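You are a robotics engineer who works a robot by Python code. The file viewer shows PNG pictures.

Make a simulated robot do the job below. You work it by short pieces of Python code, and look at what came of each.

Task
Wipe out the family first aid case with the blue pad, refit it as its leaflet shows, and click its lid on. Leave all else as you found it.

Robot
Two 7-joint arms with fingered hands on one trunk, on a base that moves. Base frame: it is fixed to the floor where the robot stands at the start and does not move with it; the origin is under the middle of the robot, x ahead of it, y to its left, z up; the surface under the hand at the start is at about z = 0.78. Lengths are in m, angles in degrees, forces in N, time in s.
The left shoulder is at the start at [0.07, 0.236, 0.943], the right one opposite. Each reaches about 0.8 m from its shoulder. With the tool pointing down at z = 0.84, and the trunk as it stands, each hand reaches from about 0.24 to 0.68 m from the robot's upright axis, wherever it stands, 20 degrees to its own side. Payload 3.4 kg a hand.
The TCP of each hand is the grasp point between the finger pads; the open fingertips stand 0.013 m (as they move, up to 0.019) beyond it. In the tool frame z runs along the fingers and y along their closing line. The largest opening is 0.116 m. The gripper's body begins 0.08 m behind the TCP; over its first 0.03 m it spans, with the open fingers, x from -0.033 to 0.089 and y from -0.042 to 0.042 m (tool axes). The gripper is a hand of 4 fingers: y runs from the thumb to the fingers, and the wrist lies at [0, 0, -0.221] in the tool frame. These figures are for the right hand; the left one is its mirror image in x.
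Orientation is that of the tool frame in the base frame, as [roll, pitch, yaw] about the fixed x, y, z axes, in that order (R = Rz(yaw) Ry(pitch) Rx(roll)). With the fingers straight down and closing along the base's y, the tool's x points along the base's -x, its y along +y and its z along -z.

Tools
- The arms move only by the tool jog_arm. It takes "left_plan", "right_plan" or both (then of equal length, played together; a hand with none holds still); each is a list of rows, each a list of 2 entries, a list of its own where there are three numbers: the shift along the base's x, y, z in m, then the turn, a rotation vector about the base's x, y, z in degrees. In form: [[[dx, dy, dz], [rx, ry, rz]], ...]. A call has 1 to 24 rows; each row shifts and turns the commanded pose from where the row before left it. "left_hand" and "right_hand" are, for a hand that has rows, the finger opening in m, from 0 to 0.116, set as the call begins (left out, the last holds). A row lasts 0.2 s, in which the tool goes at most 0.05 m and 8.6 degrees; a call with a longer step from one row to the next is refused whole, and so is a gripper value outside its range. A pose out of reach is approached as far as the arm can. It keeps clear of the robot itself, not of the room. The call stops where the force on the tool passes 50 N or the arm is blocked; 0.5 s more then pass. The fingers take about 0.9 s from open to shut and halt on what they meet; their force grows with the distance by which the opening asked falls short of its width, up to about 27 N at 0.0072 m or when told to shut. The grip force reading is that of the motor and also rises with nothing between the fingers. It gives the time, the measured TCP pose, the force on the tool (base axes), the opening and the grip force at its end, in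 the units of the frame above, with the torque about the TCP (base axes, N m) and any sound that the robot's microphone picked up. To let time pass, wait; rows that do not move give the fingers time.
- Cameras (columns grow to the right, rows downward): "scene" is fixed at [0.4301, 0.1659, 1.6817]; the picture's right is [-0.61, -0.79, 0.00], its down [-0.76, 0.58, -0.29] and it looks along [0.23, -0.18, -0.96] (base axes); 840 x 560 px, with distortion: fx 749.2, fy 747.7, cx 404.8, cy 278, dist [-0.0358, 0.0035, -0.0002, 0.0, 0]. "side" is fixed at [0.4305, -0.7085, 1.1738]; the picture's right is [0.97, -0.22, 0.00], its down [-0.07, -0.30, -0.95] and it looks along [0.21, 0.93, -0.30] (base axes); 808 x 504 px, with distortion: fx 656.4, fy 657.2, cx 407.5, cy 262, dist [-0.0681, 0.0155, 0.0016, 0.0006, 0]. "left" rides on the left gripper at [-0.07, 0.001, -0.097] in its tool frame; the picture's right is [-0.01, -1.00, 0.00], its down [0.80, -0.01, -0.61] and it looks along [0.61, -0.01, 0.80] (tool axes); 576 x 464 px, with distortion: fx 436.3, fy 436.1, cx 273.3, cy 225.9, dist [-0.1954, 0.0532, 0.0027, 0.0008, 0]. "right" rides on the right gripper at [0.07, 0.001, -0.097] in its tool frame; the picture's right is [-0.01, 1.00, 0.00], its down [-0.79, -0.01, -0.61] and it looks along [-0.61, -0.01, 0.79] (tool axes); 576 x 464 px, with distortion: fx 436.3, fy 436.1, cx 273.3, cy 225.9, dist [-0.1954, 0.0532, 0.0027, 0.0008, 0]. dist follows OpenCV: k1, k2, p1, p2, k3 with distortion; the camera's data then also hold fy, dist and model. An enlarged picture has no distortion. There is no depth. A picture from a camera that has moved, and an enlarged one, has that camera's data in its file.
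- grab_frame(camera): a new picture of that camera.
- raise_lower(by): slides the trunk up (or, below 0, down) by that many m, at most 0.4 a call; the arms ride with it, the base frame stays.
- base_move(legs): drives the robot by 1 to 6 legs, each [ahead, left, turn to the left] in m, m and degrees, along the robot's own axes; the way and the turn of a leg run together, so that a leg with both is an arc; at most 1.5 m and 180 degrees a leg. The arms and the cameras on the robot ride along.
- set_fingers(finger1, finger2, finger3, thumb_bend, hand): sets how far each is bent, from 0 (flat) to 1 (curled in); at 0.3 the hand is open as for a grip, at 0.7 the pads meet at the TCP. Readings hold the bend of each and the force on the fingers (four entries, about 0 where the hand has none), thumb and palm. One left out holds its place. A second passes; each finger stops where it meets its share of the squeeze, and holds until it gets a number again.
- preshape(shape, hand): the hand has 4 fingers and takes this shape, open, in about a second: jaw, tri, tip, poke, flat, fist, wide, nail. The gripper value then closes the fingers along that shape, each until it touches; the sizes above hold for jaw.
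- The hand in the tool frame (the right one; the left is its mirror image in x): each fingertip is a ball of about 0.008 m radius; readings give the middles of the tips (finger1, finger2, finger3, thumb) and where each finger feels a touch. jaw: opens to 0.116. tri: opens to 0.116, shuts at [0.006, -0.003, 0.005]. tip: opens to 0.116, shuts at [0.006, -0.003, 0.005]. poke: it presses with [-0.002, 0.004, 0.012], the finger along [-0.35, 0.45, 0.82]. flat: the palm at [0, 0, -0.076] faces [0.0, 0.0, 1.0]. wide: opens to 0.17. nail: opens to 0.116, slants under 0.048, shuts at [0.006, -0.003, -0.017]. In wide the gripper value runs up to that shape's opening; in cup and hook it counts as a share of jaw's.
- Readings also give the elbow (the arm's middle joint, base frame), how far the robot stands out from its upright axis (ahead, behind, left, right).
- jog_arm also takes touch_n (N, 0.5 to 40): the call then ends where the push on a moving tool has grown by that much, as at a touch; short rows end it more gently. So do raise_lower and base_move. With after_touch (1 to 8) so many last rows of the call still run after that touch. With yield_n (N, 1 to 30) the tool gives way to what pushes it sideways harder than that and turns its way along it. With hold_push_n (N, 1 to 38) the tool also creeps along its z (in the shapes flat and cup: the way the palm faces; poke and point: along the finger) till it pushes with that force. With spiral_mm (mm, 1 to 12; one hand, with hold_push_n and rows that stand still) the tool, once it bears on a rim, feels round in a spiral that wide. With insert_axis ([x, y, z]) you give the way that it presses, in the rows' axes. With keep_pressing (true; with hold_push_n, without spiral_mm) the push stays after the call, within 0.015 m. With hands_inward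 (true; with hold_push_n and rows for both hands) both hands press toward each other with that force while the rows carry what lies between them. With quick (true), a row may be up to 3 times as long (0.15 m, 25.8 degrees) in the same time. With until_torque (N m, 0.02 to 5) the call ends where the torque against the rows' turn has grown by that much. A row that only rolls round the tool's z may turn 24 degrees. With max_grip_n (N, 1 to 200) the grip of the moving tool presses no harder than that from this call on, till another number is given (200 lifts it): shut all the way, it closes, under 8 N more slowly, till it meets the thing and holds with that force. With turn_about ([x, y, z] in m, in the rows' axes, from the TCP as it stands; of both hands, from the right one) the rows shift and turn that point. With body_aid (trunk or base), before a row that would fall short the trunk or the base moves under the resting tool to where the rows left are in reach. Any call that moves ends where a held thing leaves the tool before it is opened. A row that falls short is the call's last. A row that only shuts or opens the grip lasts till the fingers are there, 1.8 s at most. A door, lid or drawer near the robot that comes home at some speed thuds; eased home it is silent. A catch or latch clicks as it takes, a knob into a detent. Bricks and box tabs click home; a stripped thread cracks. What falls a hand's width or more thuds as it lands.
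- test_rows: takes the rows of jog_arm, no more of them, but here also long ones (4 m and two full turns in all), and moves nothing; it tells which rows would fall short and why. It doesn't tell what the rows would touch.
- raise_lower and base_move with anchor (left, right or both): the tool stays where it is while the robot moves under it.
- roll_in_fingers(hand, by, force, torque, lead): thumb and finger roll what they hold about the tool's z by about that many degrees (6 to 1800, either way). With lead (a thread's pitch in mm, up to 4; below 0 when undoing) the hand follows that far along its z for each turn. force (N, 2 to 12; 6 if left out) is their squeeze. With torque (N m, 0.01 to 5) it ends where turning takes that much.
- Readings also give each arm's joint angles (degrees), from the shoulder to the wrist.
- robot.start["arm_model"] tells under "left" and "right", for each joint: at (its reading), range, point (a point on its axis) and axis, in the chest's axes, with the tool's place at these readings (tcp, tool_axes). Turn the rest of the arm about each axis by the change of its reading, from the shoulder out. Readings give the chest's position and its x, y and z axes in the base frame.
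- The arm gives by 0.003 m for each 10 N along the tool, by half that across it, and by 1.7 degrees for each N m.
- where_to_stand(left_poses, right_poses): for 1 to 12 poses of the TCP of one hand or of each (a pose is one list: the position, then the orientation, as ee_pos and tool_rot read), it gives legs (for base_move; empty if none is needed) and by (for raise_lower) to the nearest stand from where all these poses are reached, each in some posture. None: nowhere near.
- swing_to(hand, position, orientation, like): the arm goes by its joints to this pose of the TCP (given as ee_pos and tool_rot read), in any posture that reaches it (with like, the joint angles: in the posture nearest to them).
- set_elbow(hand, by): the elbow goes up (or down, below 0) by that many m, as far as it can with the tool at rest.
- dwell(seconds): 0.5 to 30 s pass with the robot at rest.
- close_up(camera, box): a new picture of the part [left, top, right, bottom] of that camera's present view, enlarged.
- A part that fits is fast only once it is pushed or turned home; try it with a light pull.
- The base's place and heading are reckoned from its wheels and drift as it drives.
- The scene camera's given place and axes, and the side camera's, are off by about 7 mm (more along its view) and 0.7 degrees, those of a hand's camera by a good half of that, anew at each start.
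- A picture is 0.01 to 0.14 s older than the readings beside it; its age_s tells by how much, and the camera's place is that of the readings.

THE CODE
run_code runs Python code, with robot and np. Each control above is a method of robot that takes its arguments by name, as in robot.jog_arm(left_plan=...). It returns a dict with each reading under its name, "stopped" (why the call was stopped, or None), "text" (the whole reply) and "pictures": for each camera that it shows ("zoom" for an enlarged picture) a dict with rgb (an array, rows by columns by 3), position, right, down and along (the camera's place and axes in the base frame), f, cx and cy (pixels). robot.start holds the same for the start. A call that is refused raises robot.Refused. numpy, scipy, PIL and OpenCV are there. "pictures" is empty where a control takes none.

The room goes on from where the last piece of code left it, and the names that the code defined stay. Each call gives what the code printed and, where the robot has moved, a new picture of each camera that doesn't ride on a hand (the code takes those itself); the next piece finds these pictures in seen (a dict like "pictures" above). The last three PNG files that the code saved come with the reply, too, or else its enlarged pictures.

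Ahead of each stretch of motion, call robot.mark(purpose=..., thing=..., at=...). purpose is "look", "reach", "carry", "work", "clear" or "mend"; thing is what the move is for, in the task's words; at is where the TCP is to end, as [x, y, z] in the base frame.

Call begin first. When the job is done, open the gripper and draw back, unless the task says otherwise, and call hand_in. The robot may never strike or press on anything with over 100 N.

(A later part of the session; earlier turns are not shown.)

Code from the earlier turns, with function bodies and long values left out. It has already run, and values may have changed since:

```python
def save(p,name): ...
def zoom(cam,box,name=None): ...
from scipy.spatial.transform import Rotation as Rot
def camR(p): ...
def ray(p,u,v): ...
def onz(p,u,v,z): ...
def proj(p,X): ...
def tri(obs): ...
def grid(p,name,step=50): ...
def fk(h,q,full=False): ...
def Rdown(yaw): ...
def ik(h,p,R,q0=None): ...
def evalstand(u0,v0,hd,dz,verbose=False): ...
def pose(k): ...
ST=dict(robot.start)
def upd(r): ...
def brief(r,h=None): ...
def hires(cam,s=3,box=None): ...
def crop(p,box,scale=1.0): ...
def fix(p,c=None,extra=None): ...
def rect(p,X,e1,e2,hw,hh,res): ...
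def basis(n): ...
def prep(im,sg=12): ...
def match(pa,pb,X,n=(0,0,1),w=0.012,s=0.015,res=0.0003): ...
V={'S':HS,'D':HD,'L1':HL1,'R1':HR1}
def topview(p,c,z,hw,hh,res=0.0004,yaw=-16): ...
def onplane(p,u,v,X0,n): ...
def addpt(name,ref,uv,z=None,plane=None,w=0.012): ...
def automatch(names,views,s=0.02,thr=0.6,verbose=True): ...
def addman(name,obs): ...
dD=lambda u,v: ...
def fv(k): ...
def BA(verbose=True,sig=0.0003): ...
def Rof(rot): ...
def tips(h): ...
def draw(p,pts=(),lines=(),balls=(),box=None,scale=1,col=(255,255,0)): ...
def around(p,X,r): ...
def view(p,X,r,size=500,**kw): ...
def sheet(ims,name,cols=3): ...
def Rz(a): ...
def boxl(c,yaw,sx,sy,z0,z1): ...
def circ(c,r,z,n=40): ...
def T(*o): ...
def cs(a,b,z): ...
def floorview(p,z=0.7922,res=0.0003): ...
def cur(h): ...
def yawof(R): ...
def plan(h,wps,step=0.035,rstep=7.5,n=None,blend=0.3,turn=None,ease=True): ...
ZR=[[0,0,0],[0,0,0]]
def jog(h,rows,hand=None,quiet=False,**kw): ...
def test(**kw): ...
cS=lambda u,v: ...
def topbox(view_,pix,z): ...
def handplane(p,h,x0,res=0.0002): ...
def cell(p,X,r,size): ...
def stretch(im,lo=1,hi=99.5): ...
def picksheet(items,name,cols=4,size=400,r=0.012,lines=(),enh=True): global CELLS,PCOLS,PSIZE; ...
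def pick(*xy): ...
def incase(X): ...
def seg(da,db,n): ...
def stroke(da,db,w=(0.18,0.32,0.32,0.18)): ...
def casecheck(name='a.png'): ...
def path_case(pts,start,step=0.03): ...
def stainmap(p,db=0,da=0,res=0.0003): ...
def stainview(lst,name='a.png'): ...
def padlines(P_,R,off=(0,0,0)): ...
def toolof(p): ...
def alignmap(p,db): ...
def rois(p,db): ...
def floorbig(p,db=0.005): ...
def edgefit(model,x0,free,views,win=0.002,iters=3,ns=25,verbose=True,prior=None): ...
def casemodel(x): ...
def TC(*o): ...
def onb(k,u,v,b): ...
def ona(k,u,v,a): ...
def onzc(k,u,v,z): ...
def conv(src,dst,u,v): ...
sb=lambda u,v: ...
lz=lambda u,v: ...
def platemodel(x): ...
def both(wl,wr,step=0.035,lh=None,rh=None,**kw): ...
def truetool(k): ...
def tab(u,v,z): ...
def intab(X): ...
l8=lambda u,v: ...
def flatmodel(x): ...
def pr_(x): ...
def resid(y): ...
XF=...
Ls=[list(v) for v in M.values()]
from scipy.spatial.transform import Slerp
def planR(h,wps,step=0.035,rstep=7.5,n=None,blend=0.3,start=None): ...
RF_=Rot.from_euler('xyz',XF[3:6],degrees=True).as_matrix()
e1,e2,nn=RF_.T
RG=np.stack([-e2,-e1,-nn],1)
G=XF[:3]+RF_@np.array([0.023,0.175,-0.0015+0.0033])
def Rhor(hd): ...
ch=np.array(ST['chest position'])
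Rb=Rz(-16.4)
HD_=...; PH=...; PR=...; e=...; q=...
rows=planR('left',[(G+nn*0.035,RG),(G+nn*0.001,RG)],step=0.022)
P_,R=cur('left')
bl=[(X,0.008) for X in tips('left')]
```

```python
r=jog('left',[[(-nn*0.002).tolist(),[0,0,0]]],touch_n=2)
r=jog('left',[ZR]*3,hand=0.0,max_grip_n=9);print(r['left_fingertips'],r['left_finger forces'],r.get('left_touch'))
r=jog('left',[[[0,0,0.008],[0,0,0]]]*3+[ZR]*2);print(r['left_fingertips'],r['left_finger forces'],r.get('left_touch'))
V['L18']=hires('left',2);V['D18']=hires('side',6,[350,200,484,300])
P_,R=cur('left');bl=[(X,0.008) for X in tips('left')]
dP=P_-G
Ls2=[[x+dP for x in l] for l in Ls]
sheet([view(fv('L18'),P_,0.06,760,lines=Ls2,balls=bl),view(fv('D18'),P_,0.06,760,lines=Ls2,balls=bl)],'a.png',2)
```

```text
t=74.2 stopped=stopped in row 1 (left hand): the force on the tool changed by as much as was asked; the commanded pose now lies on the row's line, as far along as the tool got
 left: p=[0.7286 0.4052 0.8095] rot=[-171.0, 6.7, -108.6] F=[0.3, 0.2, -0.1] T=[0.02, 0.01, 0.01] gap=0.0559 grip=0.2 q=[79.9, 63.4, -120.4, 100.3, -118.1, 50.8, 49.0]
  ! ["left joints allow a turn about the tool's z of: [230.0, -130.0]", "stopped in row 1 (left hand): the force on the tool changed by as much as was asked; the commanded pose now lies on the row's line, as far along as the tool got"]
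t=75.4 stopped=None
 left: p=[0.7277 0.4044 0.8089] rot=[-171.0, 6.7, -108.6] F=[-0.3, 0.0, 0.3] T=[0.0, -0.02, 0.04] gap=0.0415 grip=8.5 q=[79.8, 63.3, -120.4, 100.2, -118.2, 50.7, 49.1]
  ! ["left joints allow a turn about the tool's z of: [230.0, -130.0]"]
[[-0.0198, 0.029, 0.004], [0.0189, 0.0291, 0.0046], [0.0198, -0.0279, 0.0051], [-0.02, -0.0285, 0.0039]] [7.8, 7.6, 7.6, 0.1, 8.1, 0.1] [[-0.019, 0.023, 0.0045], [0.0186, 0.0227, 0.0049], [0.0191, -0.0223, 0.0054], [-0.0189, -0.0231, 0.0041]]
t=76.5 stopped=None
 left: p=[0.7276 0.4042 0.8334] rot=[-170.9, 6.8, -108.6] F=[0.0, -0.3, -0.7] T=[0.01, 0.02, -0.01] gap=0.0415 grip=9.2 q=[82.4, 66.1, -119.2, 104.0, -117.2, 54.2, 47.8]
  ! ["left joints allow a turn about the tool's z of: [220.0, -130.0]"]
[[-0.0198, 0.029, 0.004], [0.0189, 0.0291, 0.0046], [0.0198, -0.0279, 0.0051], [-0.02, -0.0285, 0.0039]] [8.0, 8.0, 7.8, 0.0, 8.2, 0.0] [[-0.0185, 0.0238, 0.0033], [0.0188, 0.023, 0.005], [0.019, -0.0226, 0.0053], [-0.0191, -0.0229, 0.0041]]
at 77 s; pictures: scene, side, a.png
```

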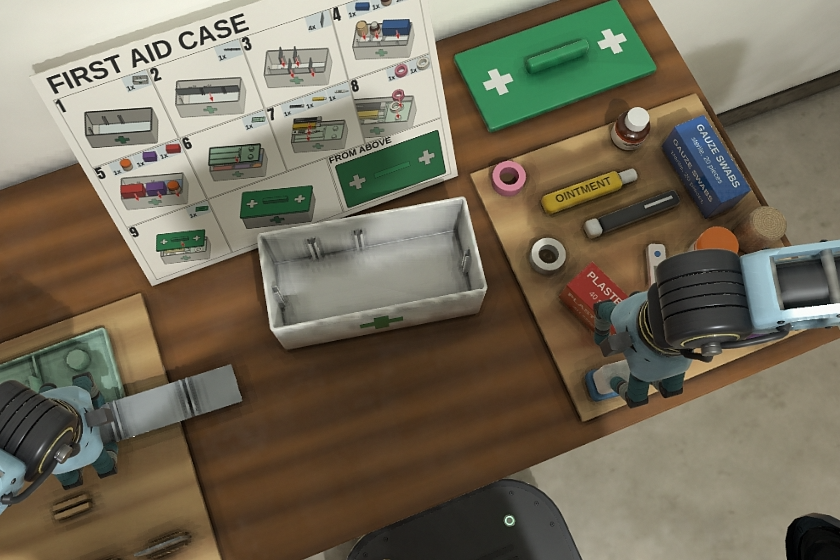

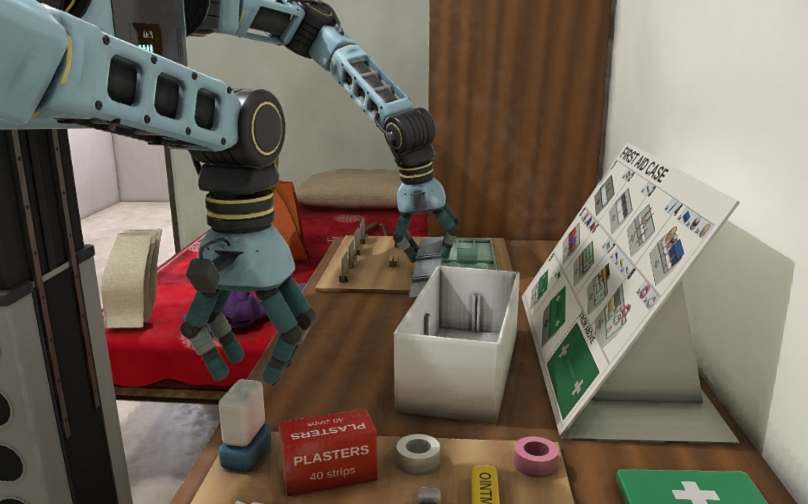

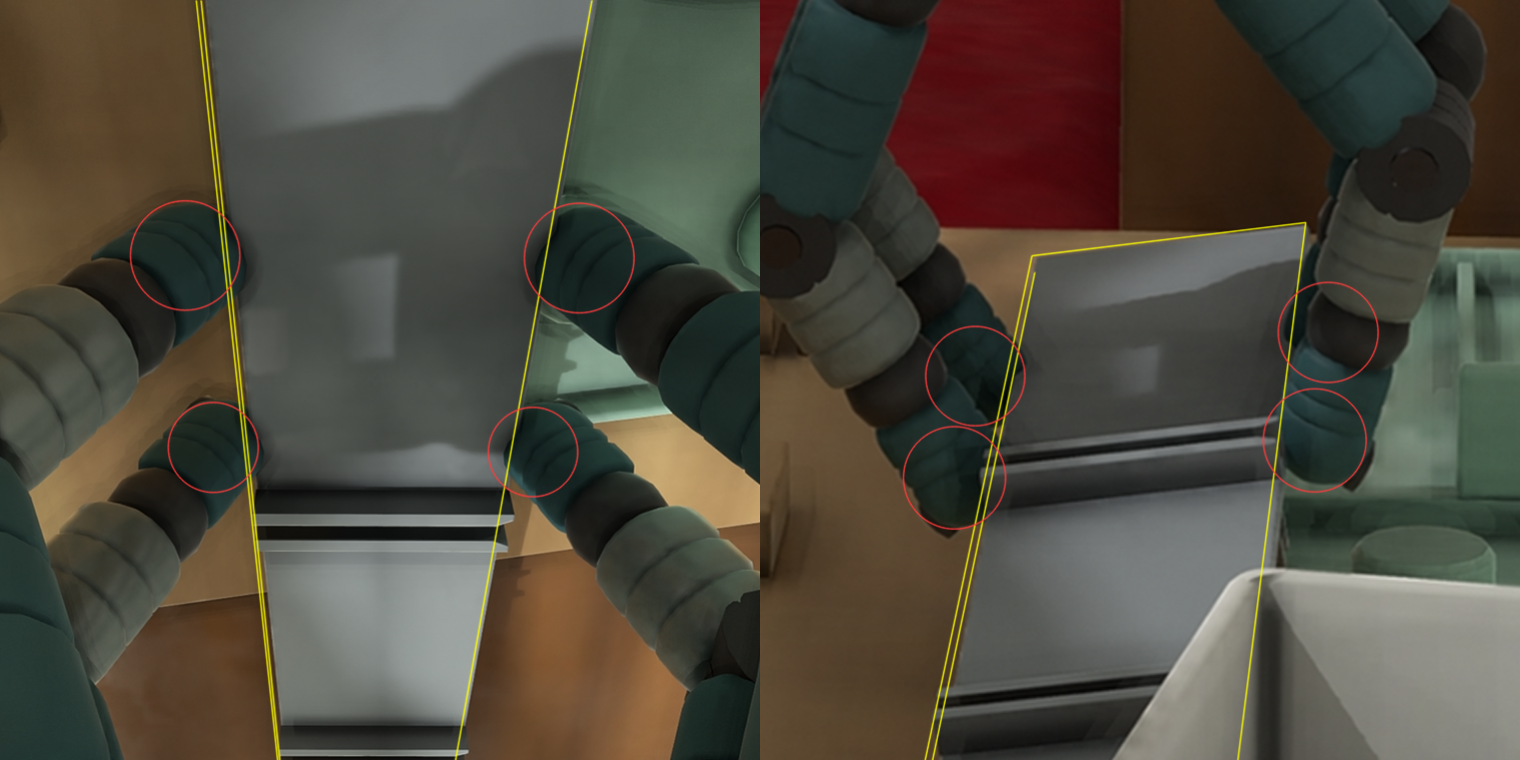

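```python
HD_=-60;PH=tab(0.53,0.375,0.925);RH=Rhor(HD_)
PINCH=PH+RH@np.array([0.0835,-0.023,0.0038])
p0=cur('left')[0];pr0=cur('right')[0]
wl=[(p0+[-0.01,-0.02,0.06],Slerp([0,1],Rot.from_matrix([cur('left')[1],RH]))(0.12).as_matrix()),(PH,RH)]
wr=[(tab(0.47,0.08,0.98),235),(PINCH+[0,0,0.05],HD_+270)]
n=max(len(planR('left',wl,step=0.03,rstep=6.5)),len(planR('right',wr,step=0.03)));pl=planR('left',wl,n=n,step=0.03,rstep=6.5);pr=planR('right',wr,n=n,step=0.03)
def roll(h,rows):
    P_,R=cur(h);out=[]
    for d,w in rows:
        P_=P_+d;R=Rot.from_rotvec(np.radians(w)).as_matrix()@R;out.append((P_,R))
    return out
for (P_,R),(Q_,_) in zip(roll('left',pl),roll('right',pr)):
    c=np.array([P_+R@np.array([x,y,0.004]) for x in(0.175,-0.064) for y in(-0.023,0.023)])
    print(intab(P_).round(3),'Rend',intab(c[1]).round(3),'minz',c[:,2].min().round(3),'right',intab(Q_).round(3))
print(n);test(left_plan=pl,right_plan=pr)
test(left_plan=pl+[ZR],right_plan=pr+[[[0,0,-0.058],[0,0,0]]])
```

```text
[0.587 0.583 0.85 ] Rend [0.554 0.411 0.824] minz 0.824 right [0.432 0.014 0.905]
[0.585 0.573 0.877] Rend [0.548 0.402 0.855] minz 0.855 right [0.44  0.028 0.921]
[0.581 0.556 0.894] Rend [0.54  0.386 0.875] minz 0.875 right [0.449 0.043 0.938]
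[0.579 0.548 0.896] Rend [0.53  0.379 0.881] minz 0.881 right [0.457 0.057 0.954]
[0.574 0.533 0.899] Rend [0.519 0.366 0.887] minz 0.883 right [0.464 0.074 0.969]
[0.57  0.518 0.901] Rend [0.508 0.353 0.892] minz 0.882 right [0.469 0.094 0.979]
[0.566 0.503 0.904] Rend [0.497 0.34  0.896] minz 0.882 right [0.471 0.117 0.983]
[0.562 0.488 0.906] Rend [0.486 0.328 0.9  ] minz 0.882 right [0.471 0.14  0.985]
[0.557 0.472 0.909] Rend [0.475 0.316 0.902] minz 0.883 right [0.472 0.164 0.986]
[0.553 0.457 0.911] Rend [0.464 0.305 0.904] minz 0.884 right [0.472 0.187 0.988]
[0.549 0.442 0.914] Rend [0.453 0.294 0.905] minz 0.886 right [0.473 0.21  0.99 ]
[0.545 0.427 0.916] Rend [0.443 0.283 0.906] minz 0.889 right [0.473 0.233 0.992]
[0.54  0.412 0.919] Rend [0.433 0.272 0.905] minz 0.892 right [0.474 0.256 0.994]
[0.536 0.396 0.921] Rend [0.424 0.261 0.904] minz 0.896 right [0.474 0.28  0.995]
[0.532 0.381 0.924] Rend [0.415 0.251 0.903] minz 0.9 right [0.475 0.303 0.997]
[0.53  0.375 0.925] Rend [0.411 0.246 0.902] minz 0.902 right [0.475 0.312 0.998]
16
every row is in reach
left fingertips at the last pose, as now bent (base frame): [[0.632, 0.221, 0.896], [0.6, 0.201, 0.896], [0.6, 0.201, 0.953], [0.632, 0.221, 0.953]]
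right fingertips at the last pose, as now bent (base frame): [[0.514, 0.182, 0.994], [0.546, 0.202, 0.994], [0.572, 0.157, 0.994], [0.539, 0.138, 0.994]]
every row is in reach
left fingertips at the last pose, as now bent (base frame): [[0.632, 0.221, 0.896], [0.6, 0.201, 0.896], [0.6, 0.201, 0.953], [0.632, 0.221, 0.953]]
right fingertips at the last pose, as now bent (base frame): [[0.514, 0.182, 0.936], [0.546, 0.202, 0.936], [0.572, 0.157, 0.936], [0.539, 0.138, 0.936]]
at 77 s; pictures: scene, side
```

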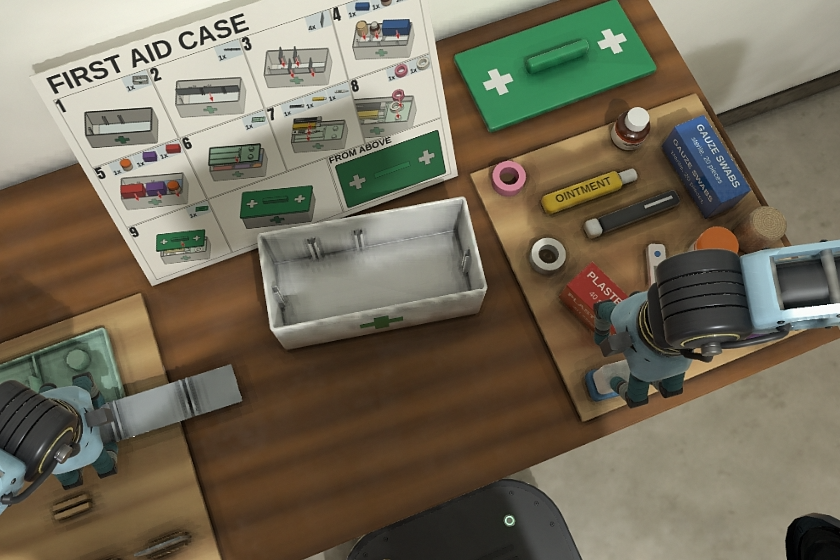

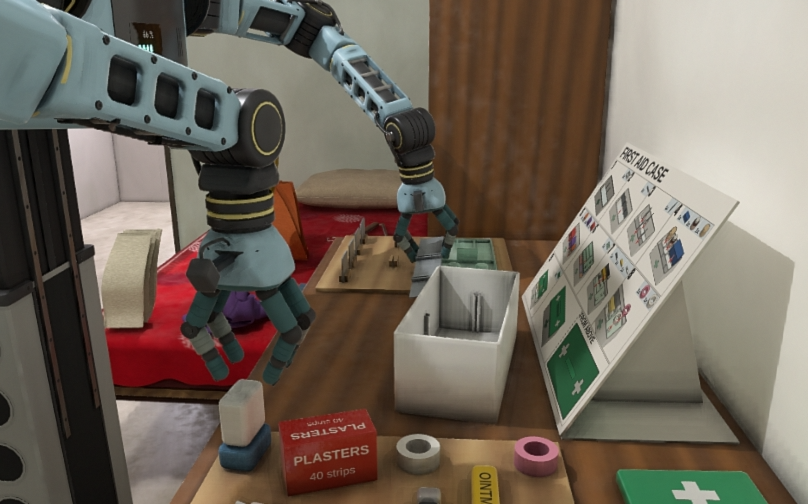

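```python
robot.mark(purpose='mend',thing='long divider',at=PH.round(3).tolist())
r=upd(robot.jog_arm(left_plan=pl,right_plan=pr,right_hand=0.024));brief(r);print(r['left_fingertips'],r['left_finger forces'],r.get('left_touch'))
V['R19']=hires('right',2);V['L19']=hires('left',2)
save(crop(V['R19'],[0,0,1344,1086],0.8),'a.png');save(crop(V['L19'],[0,0,1344,1086],0.8),'b.png')
```

```text
t=82.8 stopped=None
 left: p=[0.6147 0.2153 0.9252] rot=[-90.1, -0.2, -150.1] F=[0.2, -0.8, -0.6] T=[-0.02, -0.01, 0.03] gap=0.0412 grip=8.9 q=[-36.7, 14.4, 1.8, 112.4, -60.3, 42.0, -111.9]
 right: p=[0.5431 0.1691 0.9986] rot=[-179.9, 0.0, -149.9] F=[-0.2, 0.3, 0.2] T=[0.0, 0.02, -0.03] gap=0.0242 grip=0.0 q=[81.1, 4.7, -89.7, 103.2, -98.8, 91.6, 142.0]
[[-0.0198, 0.029, 0.004], [0.0189, 0.0291, 0.0046], [0.0185, -0.0279, 0.0039], [-0.02, -0.0285, 0.0039]] [7.7, 8.0, 7.4, 0.1, 7.8, 0.0] [[-0.0194, 0.0228, 0.0037], [0.0184, 0.0235, 0.0049], [0.0184, -0.0221, 0.0043], [-0.0194, -0.0229, 0.0045]]
at 83 s; pictures: scene, side, a.png, b.png
```

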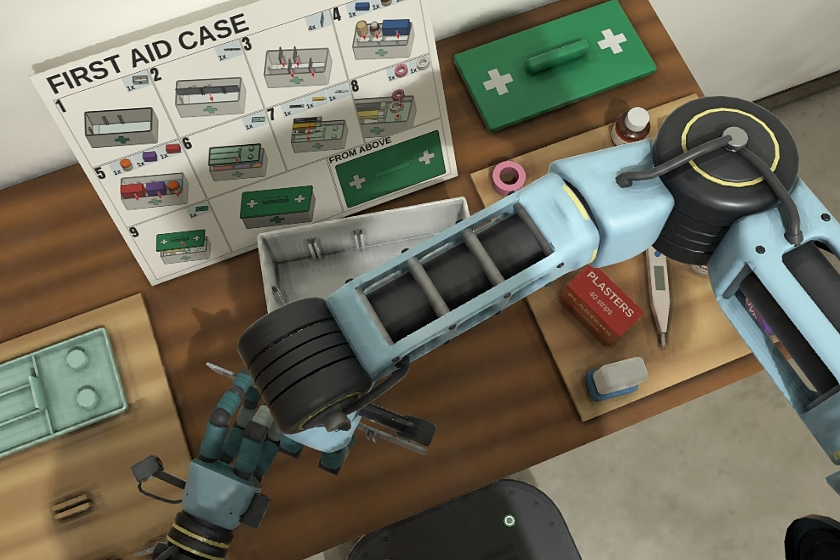

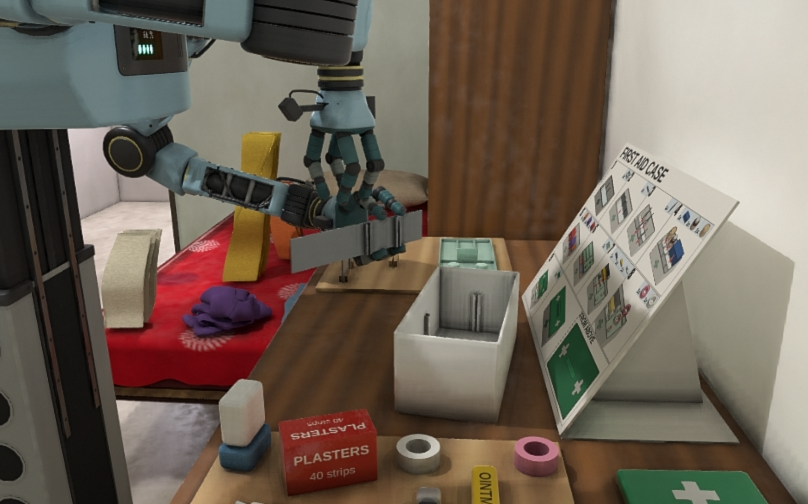

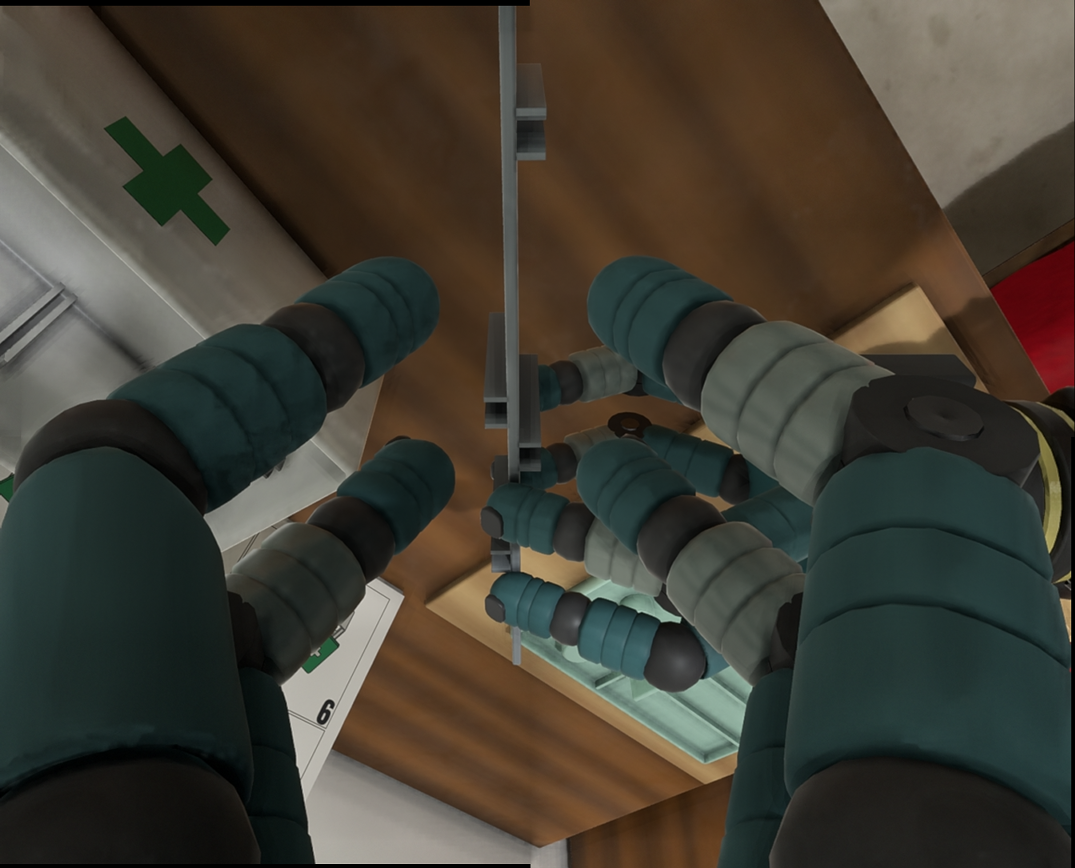

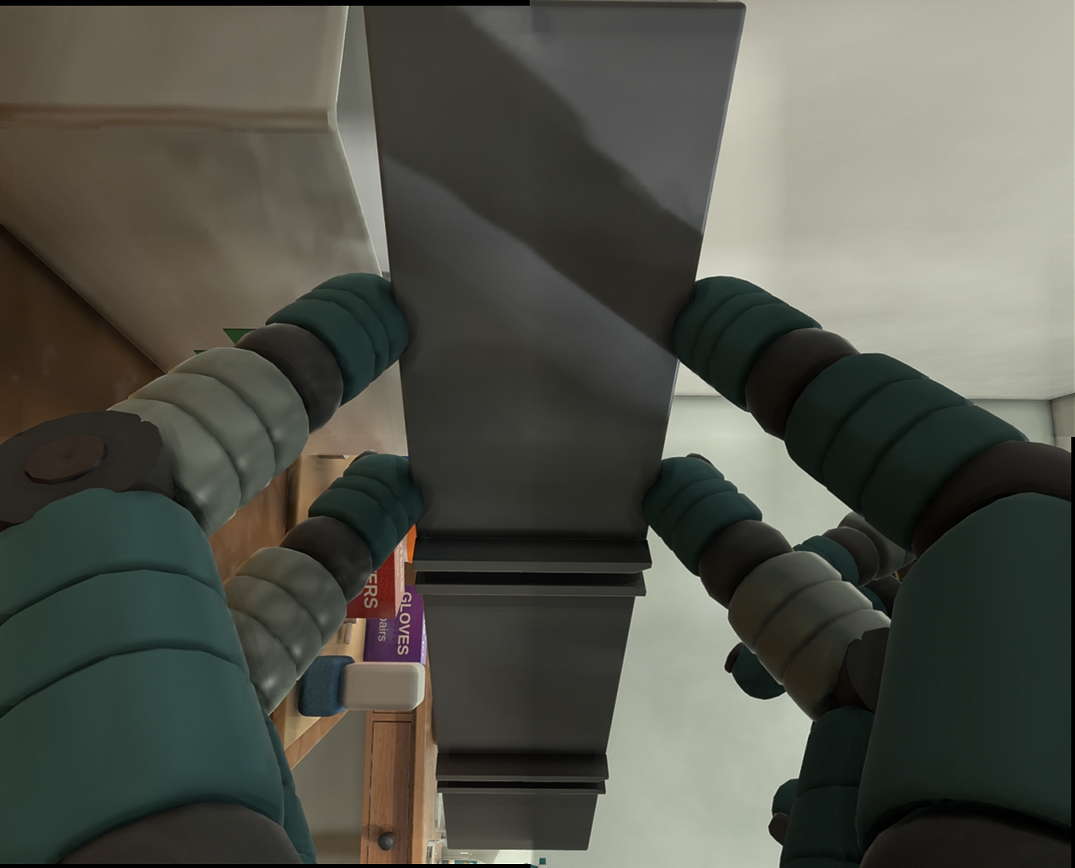

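```python
V['D19']=hires('side',6,[280,195,435,285]);V['S19']=hires('scene',5,[190,340,450,470])
def divmodel(x,L=0.239,H=0.046,t=0.003):
    # origin: top edge, right end, mid thickness; axes: x to the back face, y along to the left, z up
    R=Rot.from_euler('xyz',[x[3],x[4],x[5]],degrees=True).as_matrix();o=np.array(x[:3]);L=x[6] if len(x)>6 else L
    f=lambda a,l,z:o+R@np.array([a,l,z]);M={}
    for s,a in(('B',t/2),('F',-t/2)):
        M['t'+s]=(f(a,0,0),f(a,L,0));M['b'+s]=(f(a,0,-H),f(a,L,-H));M['R'+s]=(f(a,0,0),f(a,0,-H));M['L'+s]=(f(a,L,0),f(a,L,-H))
    M['tR']=(f(-t/2,0,0),f(t/2,0,0));M['tL']=(f(-t/2,L,0),f(t/2,L,0))
    return M
def divlines(x,ribs=True):
    M=divmodel(x);Ls=[list(v) for v in M.values()]
    if ribs:
        R=Rot.from_euler('xyz',x[3:6],degrees=True).as_matrix();o=np.array(x[:3])
        for l,s in((57.6,-1),(141.8,-1),(126.8,1),(183.8,1)):
            for dl in(-4.2,4.2): Ls.append([o+R@np.array([s*0.0015,(l+dl)/1000,0]),o+R@np.array([s*0.0075,(l+dl)/1000,0])])
    return Ls
PL,RL=cur('left');o=PL+RL@np.array([0.1745,-0.0232,0.0038])
XD=np.r_[o,0,0,HD_,0.239]
sheet([view(fv(k),X,r_,760,lines=divlines(XD)) for k,X,r_ in[('D19',PINCH,0.11),('R19',PINCH,0.06),('S19',PINCH,0.15),('L19',PINCH,0.1)]],'a.png',2)
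```

```text
at 83 s; pictures: a.png
```

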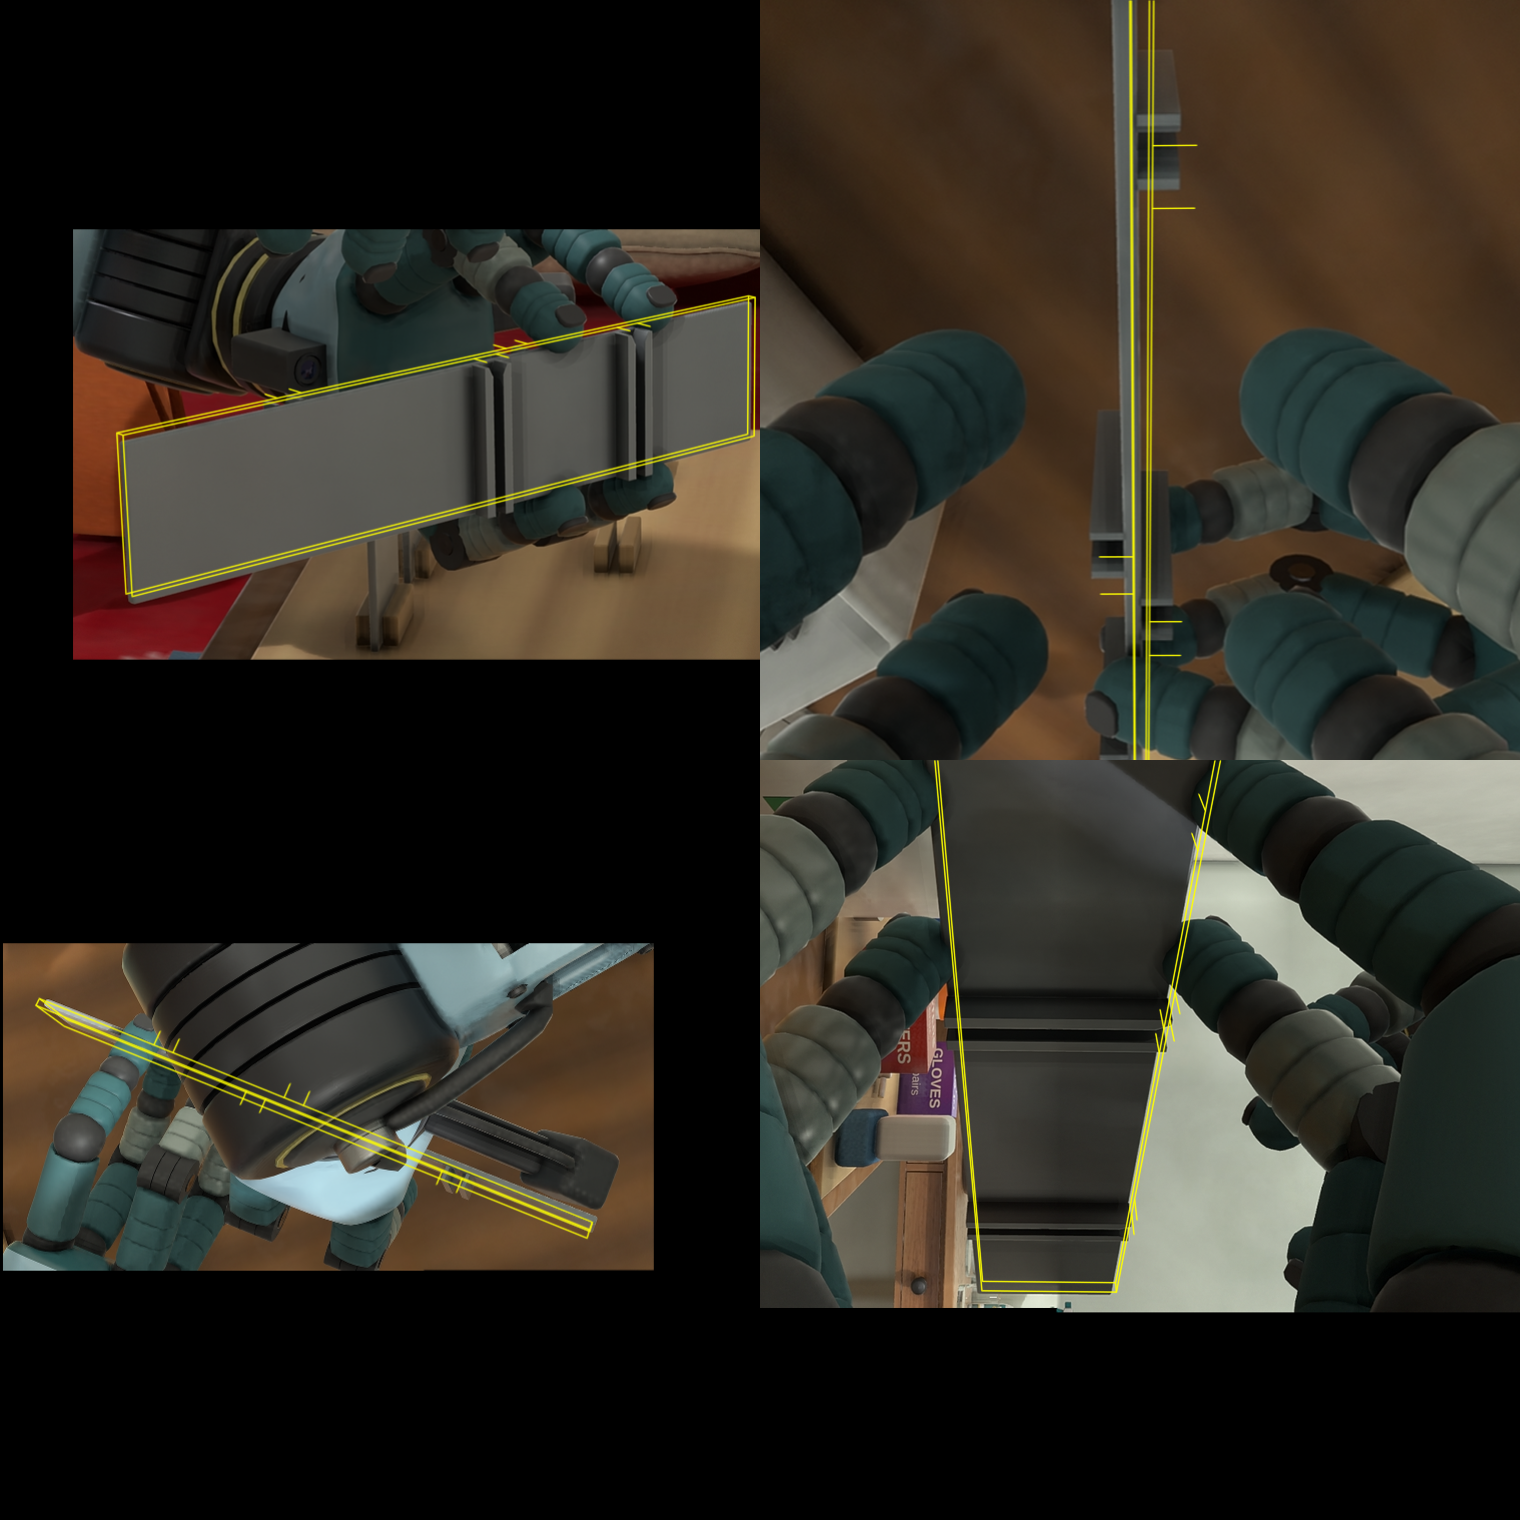

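```python
RIB={'f2r':(-0.0075,0.0535),'f2l':(-0.0075,0.0618),'f1r':(-0.0075,0.1376),'f1l':(-0.0075,0.146),'b2r':(0.0075,0.1226),'b2l':(0.0075,0.131)}
def uncell(p,X,r,size,x,y):
    b=around(p,X,r);k=size/(b[2]-b[0]);return np.array([int(round(b[0]))+x/k,int(round(b[1]))+y/k])
p=fv('R19');ob={n:uncell(p,PINCH,0.06,760,x-760,y) for n,(x,y) in dict(f2r=(1180,120),f2l=(1179,184),b2r=(1091,539),b2l=(1093,574),f1r=(1172,602),f1l=(1172,637)).items()}
XD1=edgefit(divmodel,XD+[0.0005,-0.0015,-0.001,0,0,0.5,0],[0,1,2,3,4,5,6],[(fv('D19'),[('tF',0.02,0.45),('tF',0.88,0.98),('bB',0.02,0.35),('bB',0.88,0.98),'RF','LB']),(fv('S19'),[('tB',0.02,0.2),('tB',0.87,0.98),'tL','tR']),(fv('R19'),[('tB',0.15,0.45),('tF',0.29,0.45)])],win=0.0022,iters=4,ns=12,prior=[1,1,1,3,1,3,0.002])
print(XD1)
def dpt(x,a,l,z=0): return np.array(x[:3])+Rot.from_euler('xyz',x[3:6],degrees=True).as_matrix()@np.array([a,l,z])
for n in ob: print(n,(proj(p,dpt(XD1,*RIB[n]))-ob[n])*0.16/p['f']*1000)
sheet([view(fv(k),X,r_,760,lines=divlines(XD1)) for k,X,r_ in[('D19',PINCH,0.11),('R19',PINCH,0.06)]],'a.png',2)
PR,RR=cur('right')
for n in RIB: print(n,(RR.T@(dpt(XD1,*RIB[n])-PR)*1000).round(1))
```

```text
{'si:tF': (24, -0.12, 0.05), 'si:bB': (24, 0.13, 0.04), 'si:RF': (12, 0.17, 0.03), 'si:LB': (12, 0.04, 0.08), 'sc:tB': (24, -0.11, 0.04), 'sc:tL': (12, -0.02, 0.04), 'sc:tR': (12, -0.16, 0.07), 'ri:tB': (12, 0.1, 0.02), 'ri:tF': (12, 0.45, 0.03)}
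[  0.4656   0.1221   0.9474   0.172    0.5931 -59.6336   0.2378]
f2r [-0.2196  2.026 ]
f2l [-0.2158  1.7813]
b2r [-0.5231  1.1875]
b2l [-0.5654  1.5726]
f1r [-0.1386  1.5646]
f1l [-0.2229  1.4121]
f2r [37.1  6.  51. ]
f2l [28.8  6.  50.9]
f1r [-47.    6.4  50.7]
f1l [-55.4   6.4  50.7]
b2r [-32.   -8.7  50.9]
b2l [-40.4  -8.6  50.9]
at 83 s; pictures: a.png
```

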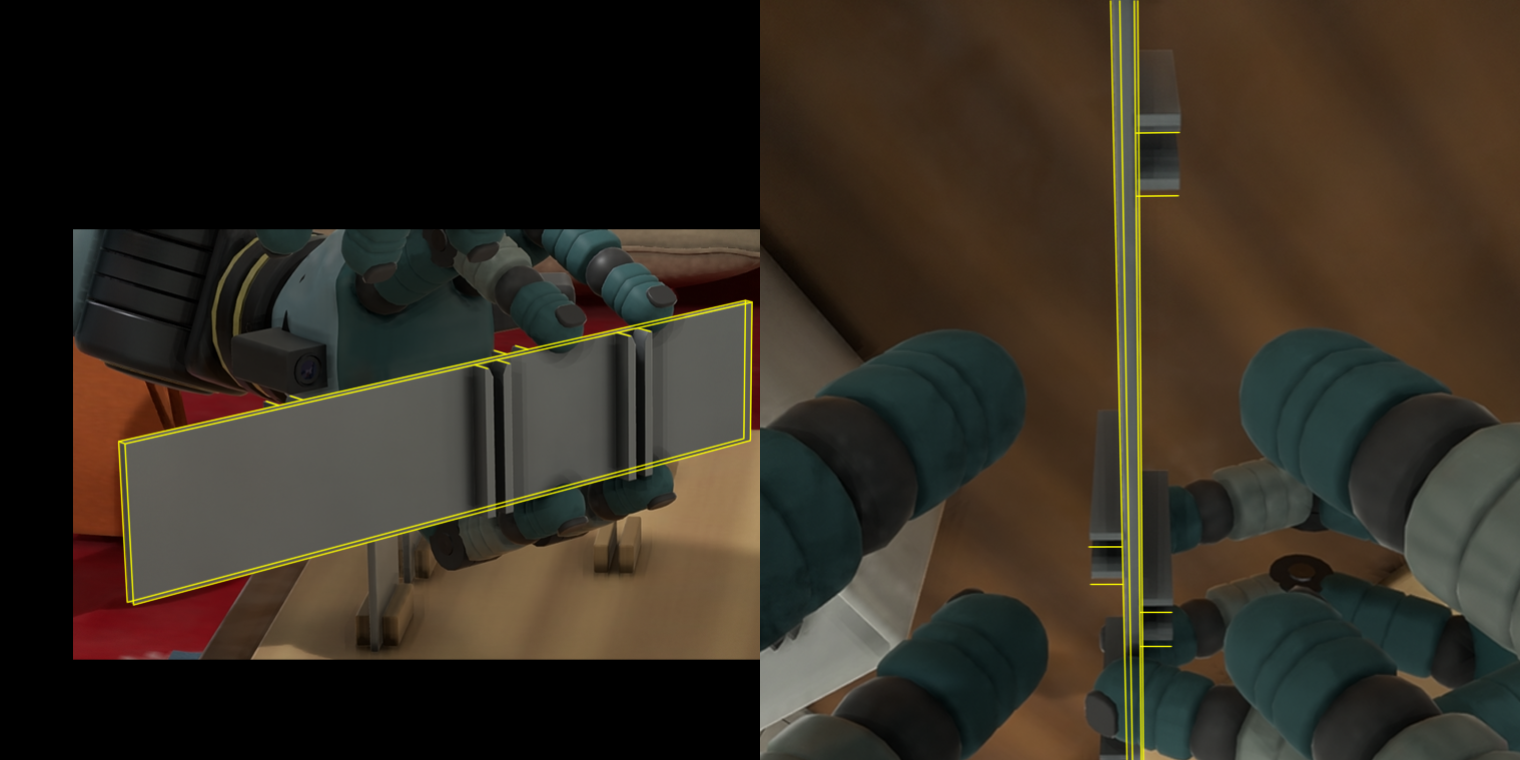

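```python
tg=PR+RR@np.array([-0.0004,-0.0012,0.0585])
r=jog('right',plan('right',[(tg,XD1[5]+270)],step=0.02));print(tg)
V['R20']=hires('right',2);V['D20']=hires('side',6,[280,195,435,285])
PR,RR=cur('right');bl=[(X,0.008) for X in tips('right')]
sheet([view(fv(k),X,r_,760,lines=divlines(XD1),balls=bl) for k,X,r_ in[('D20',PINCH,0.07),('R20',PR,0.05)]],'a.png',2)
```

```text
t=84.2 stopped=None
 right: p=[0.5427 0.1692 0.9393] rot=[-179.9, 0.0, -149.9] F=[0.1, 0.0, -0.4] T=[0.0, -0.01, -0.01] gap=0.0242 grip=0.1 q=[76.3, 4.5, -95.7, 100.5, -104.8, 86.0, 140.8]
  ! ["right joints allow a turn about the tool's z of: [30.0, -310.0]"]
[0.5441 0.1682 0.9401]
at 84 s; pictures: scene, side, a.png
```

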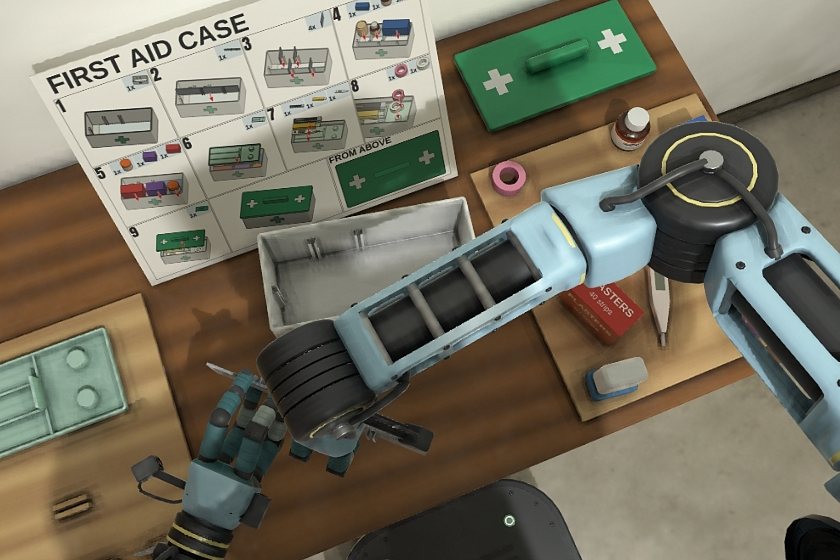

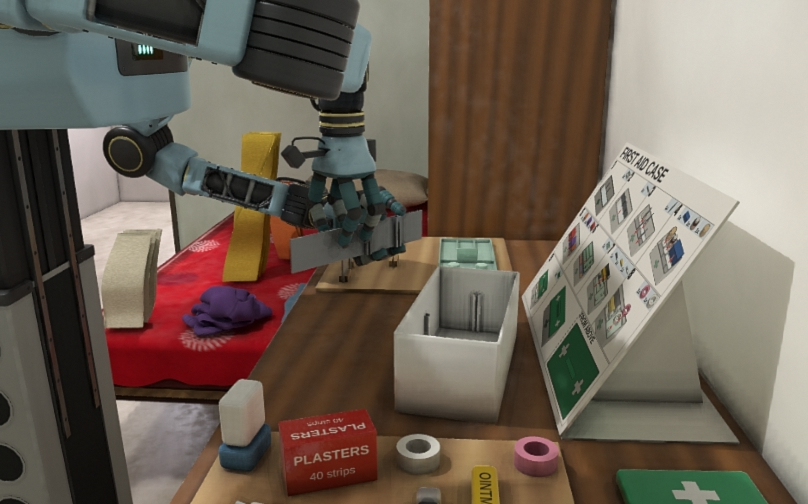

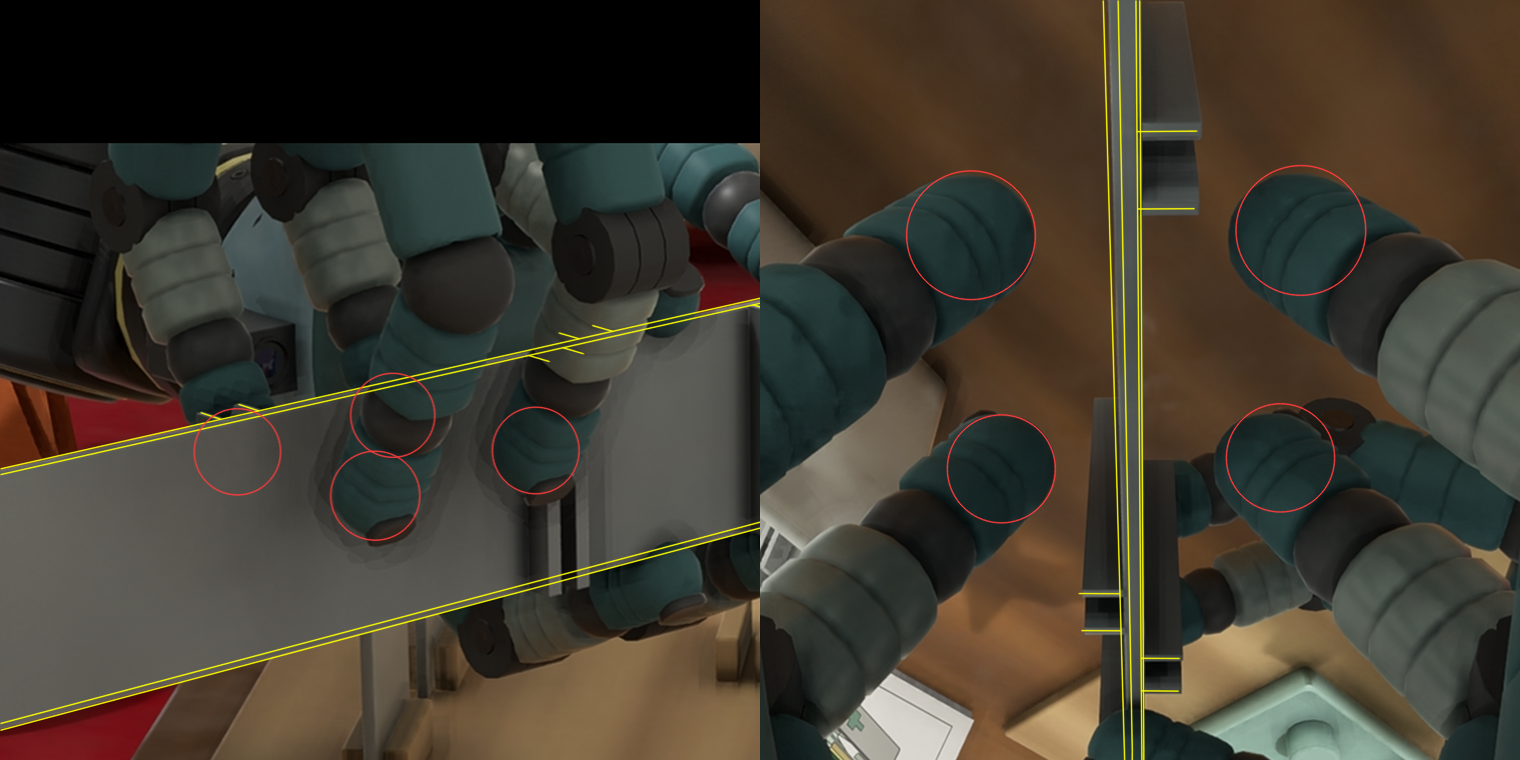

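```python
for n in RIB: print(n,(RR.T@(dpt(XD1,*RIB[n])-PR)*1000).round(1))
d=RR@np.array([-0.0016,-0.0007,0])
r=jog('right',[[d.tolist(),[0,0,0]],ZR,ZR,ZR],hand=0.0,max_grip_n=7)
brief(r,'left')
for h in('right','left'): print(r[h+'_fingertips'],r[h+'_finger forces'],r.get(h+'_touch'))
V['R21']=hires('right',2);V['D21']=hires('side',6,[280,195,435,285])
PR,RR=cur('right');bl=[(X,0.008) for X in tips('right')]
sheet([view(fv(k),X,r_,760,lines=divlines(XD1)) for k,X,r_ in[('D21',PINCH,0.11),('R21',PR,0.05)]],'a.png',2)
```

```text
f2r [36.8  5.6 -8.3]
f2l [28.5  5.6 -8.4]
f1r [-47.3   6.   -8.6]
f1l [-55.7   6.   -8.6]
b2r [-32.3  -9.1  -8.4]
b2l [-40.7  -9.   -8.4]
t=85.7 stopped=None
 right: p=[0.5455 0.1687 0.9392] rot=[-179.8, 0.0, -149.9] F=[0.2, -1.0, 0.0] T=[0.02, -0.01, -0.01] gap=0.0 grip=7.0 q=[76.3, 4.3, -95.7, 99.9, -104.8, 85.9, 140.4]
  ! ["right joints allow a turn about the tool's z of: [30.0, -310.0]"]
t=85.7 stopped=None
 left: p=[0.6147 0.2153 0.9252] rot=[-90.1, -0.1, -150.1] F=[-0.5, 0.0, -0.5] T=[0.01, 0.02, -0.01] gap=0.0412 grip=9.3 q=[-36.7, 14.4, 1.8, 112.4, -60.3, 42.0, -111.9]
[[0.0193, 0.0075, 0.0045], [-0.0186, 0.0084, 0.0041], [-0.0191, -0.0067, 0.0039], [0.019, -0.0067, 0.0038]] [5.2, 4.7, 4.4, 0.1, 5.1, 0.0] [[0.0193, 0.0018, 0.0049], [-0.0198, 0.0025, 0.0032], [-0.0194, -0.0015, 0.004], [0.0192, -0.0008, 0.0041]]
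[[-0.0198, 0.029, 0.004], [0.0196, 0.0276, 0.0034], [0.0185, -0.0279, 0.0039], [-0.02, -0.0285, 0.0039]] [7.8, 7.9, 7.6, 0.0, 7.8, 0.0] [[-0.0188, 0.0225, 0.0044], [0.019, 0.0236, 0.0041], [0.0188, -0.0223, 0.0043], [-0.0191, -0.0235, 0.0034]]
at 86 s; pictures: scene, side, a.png
```

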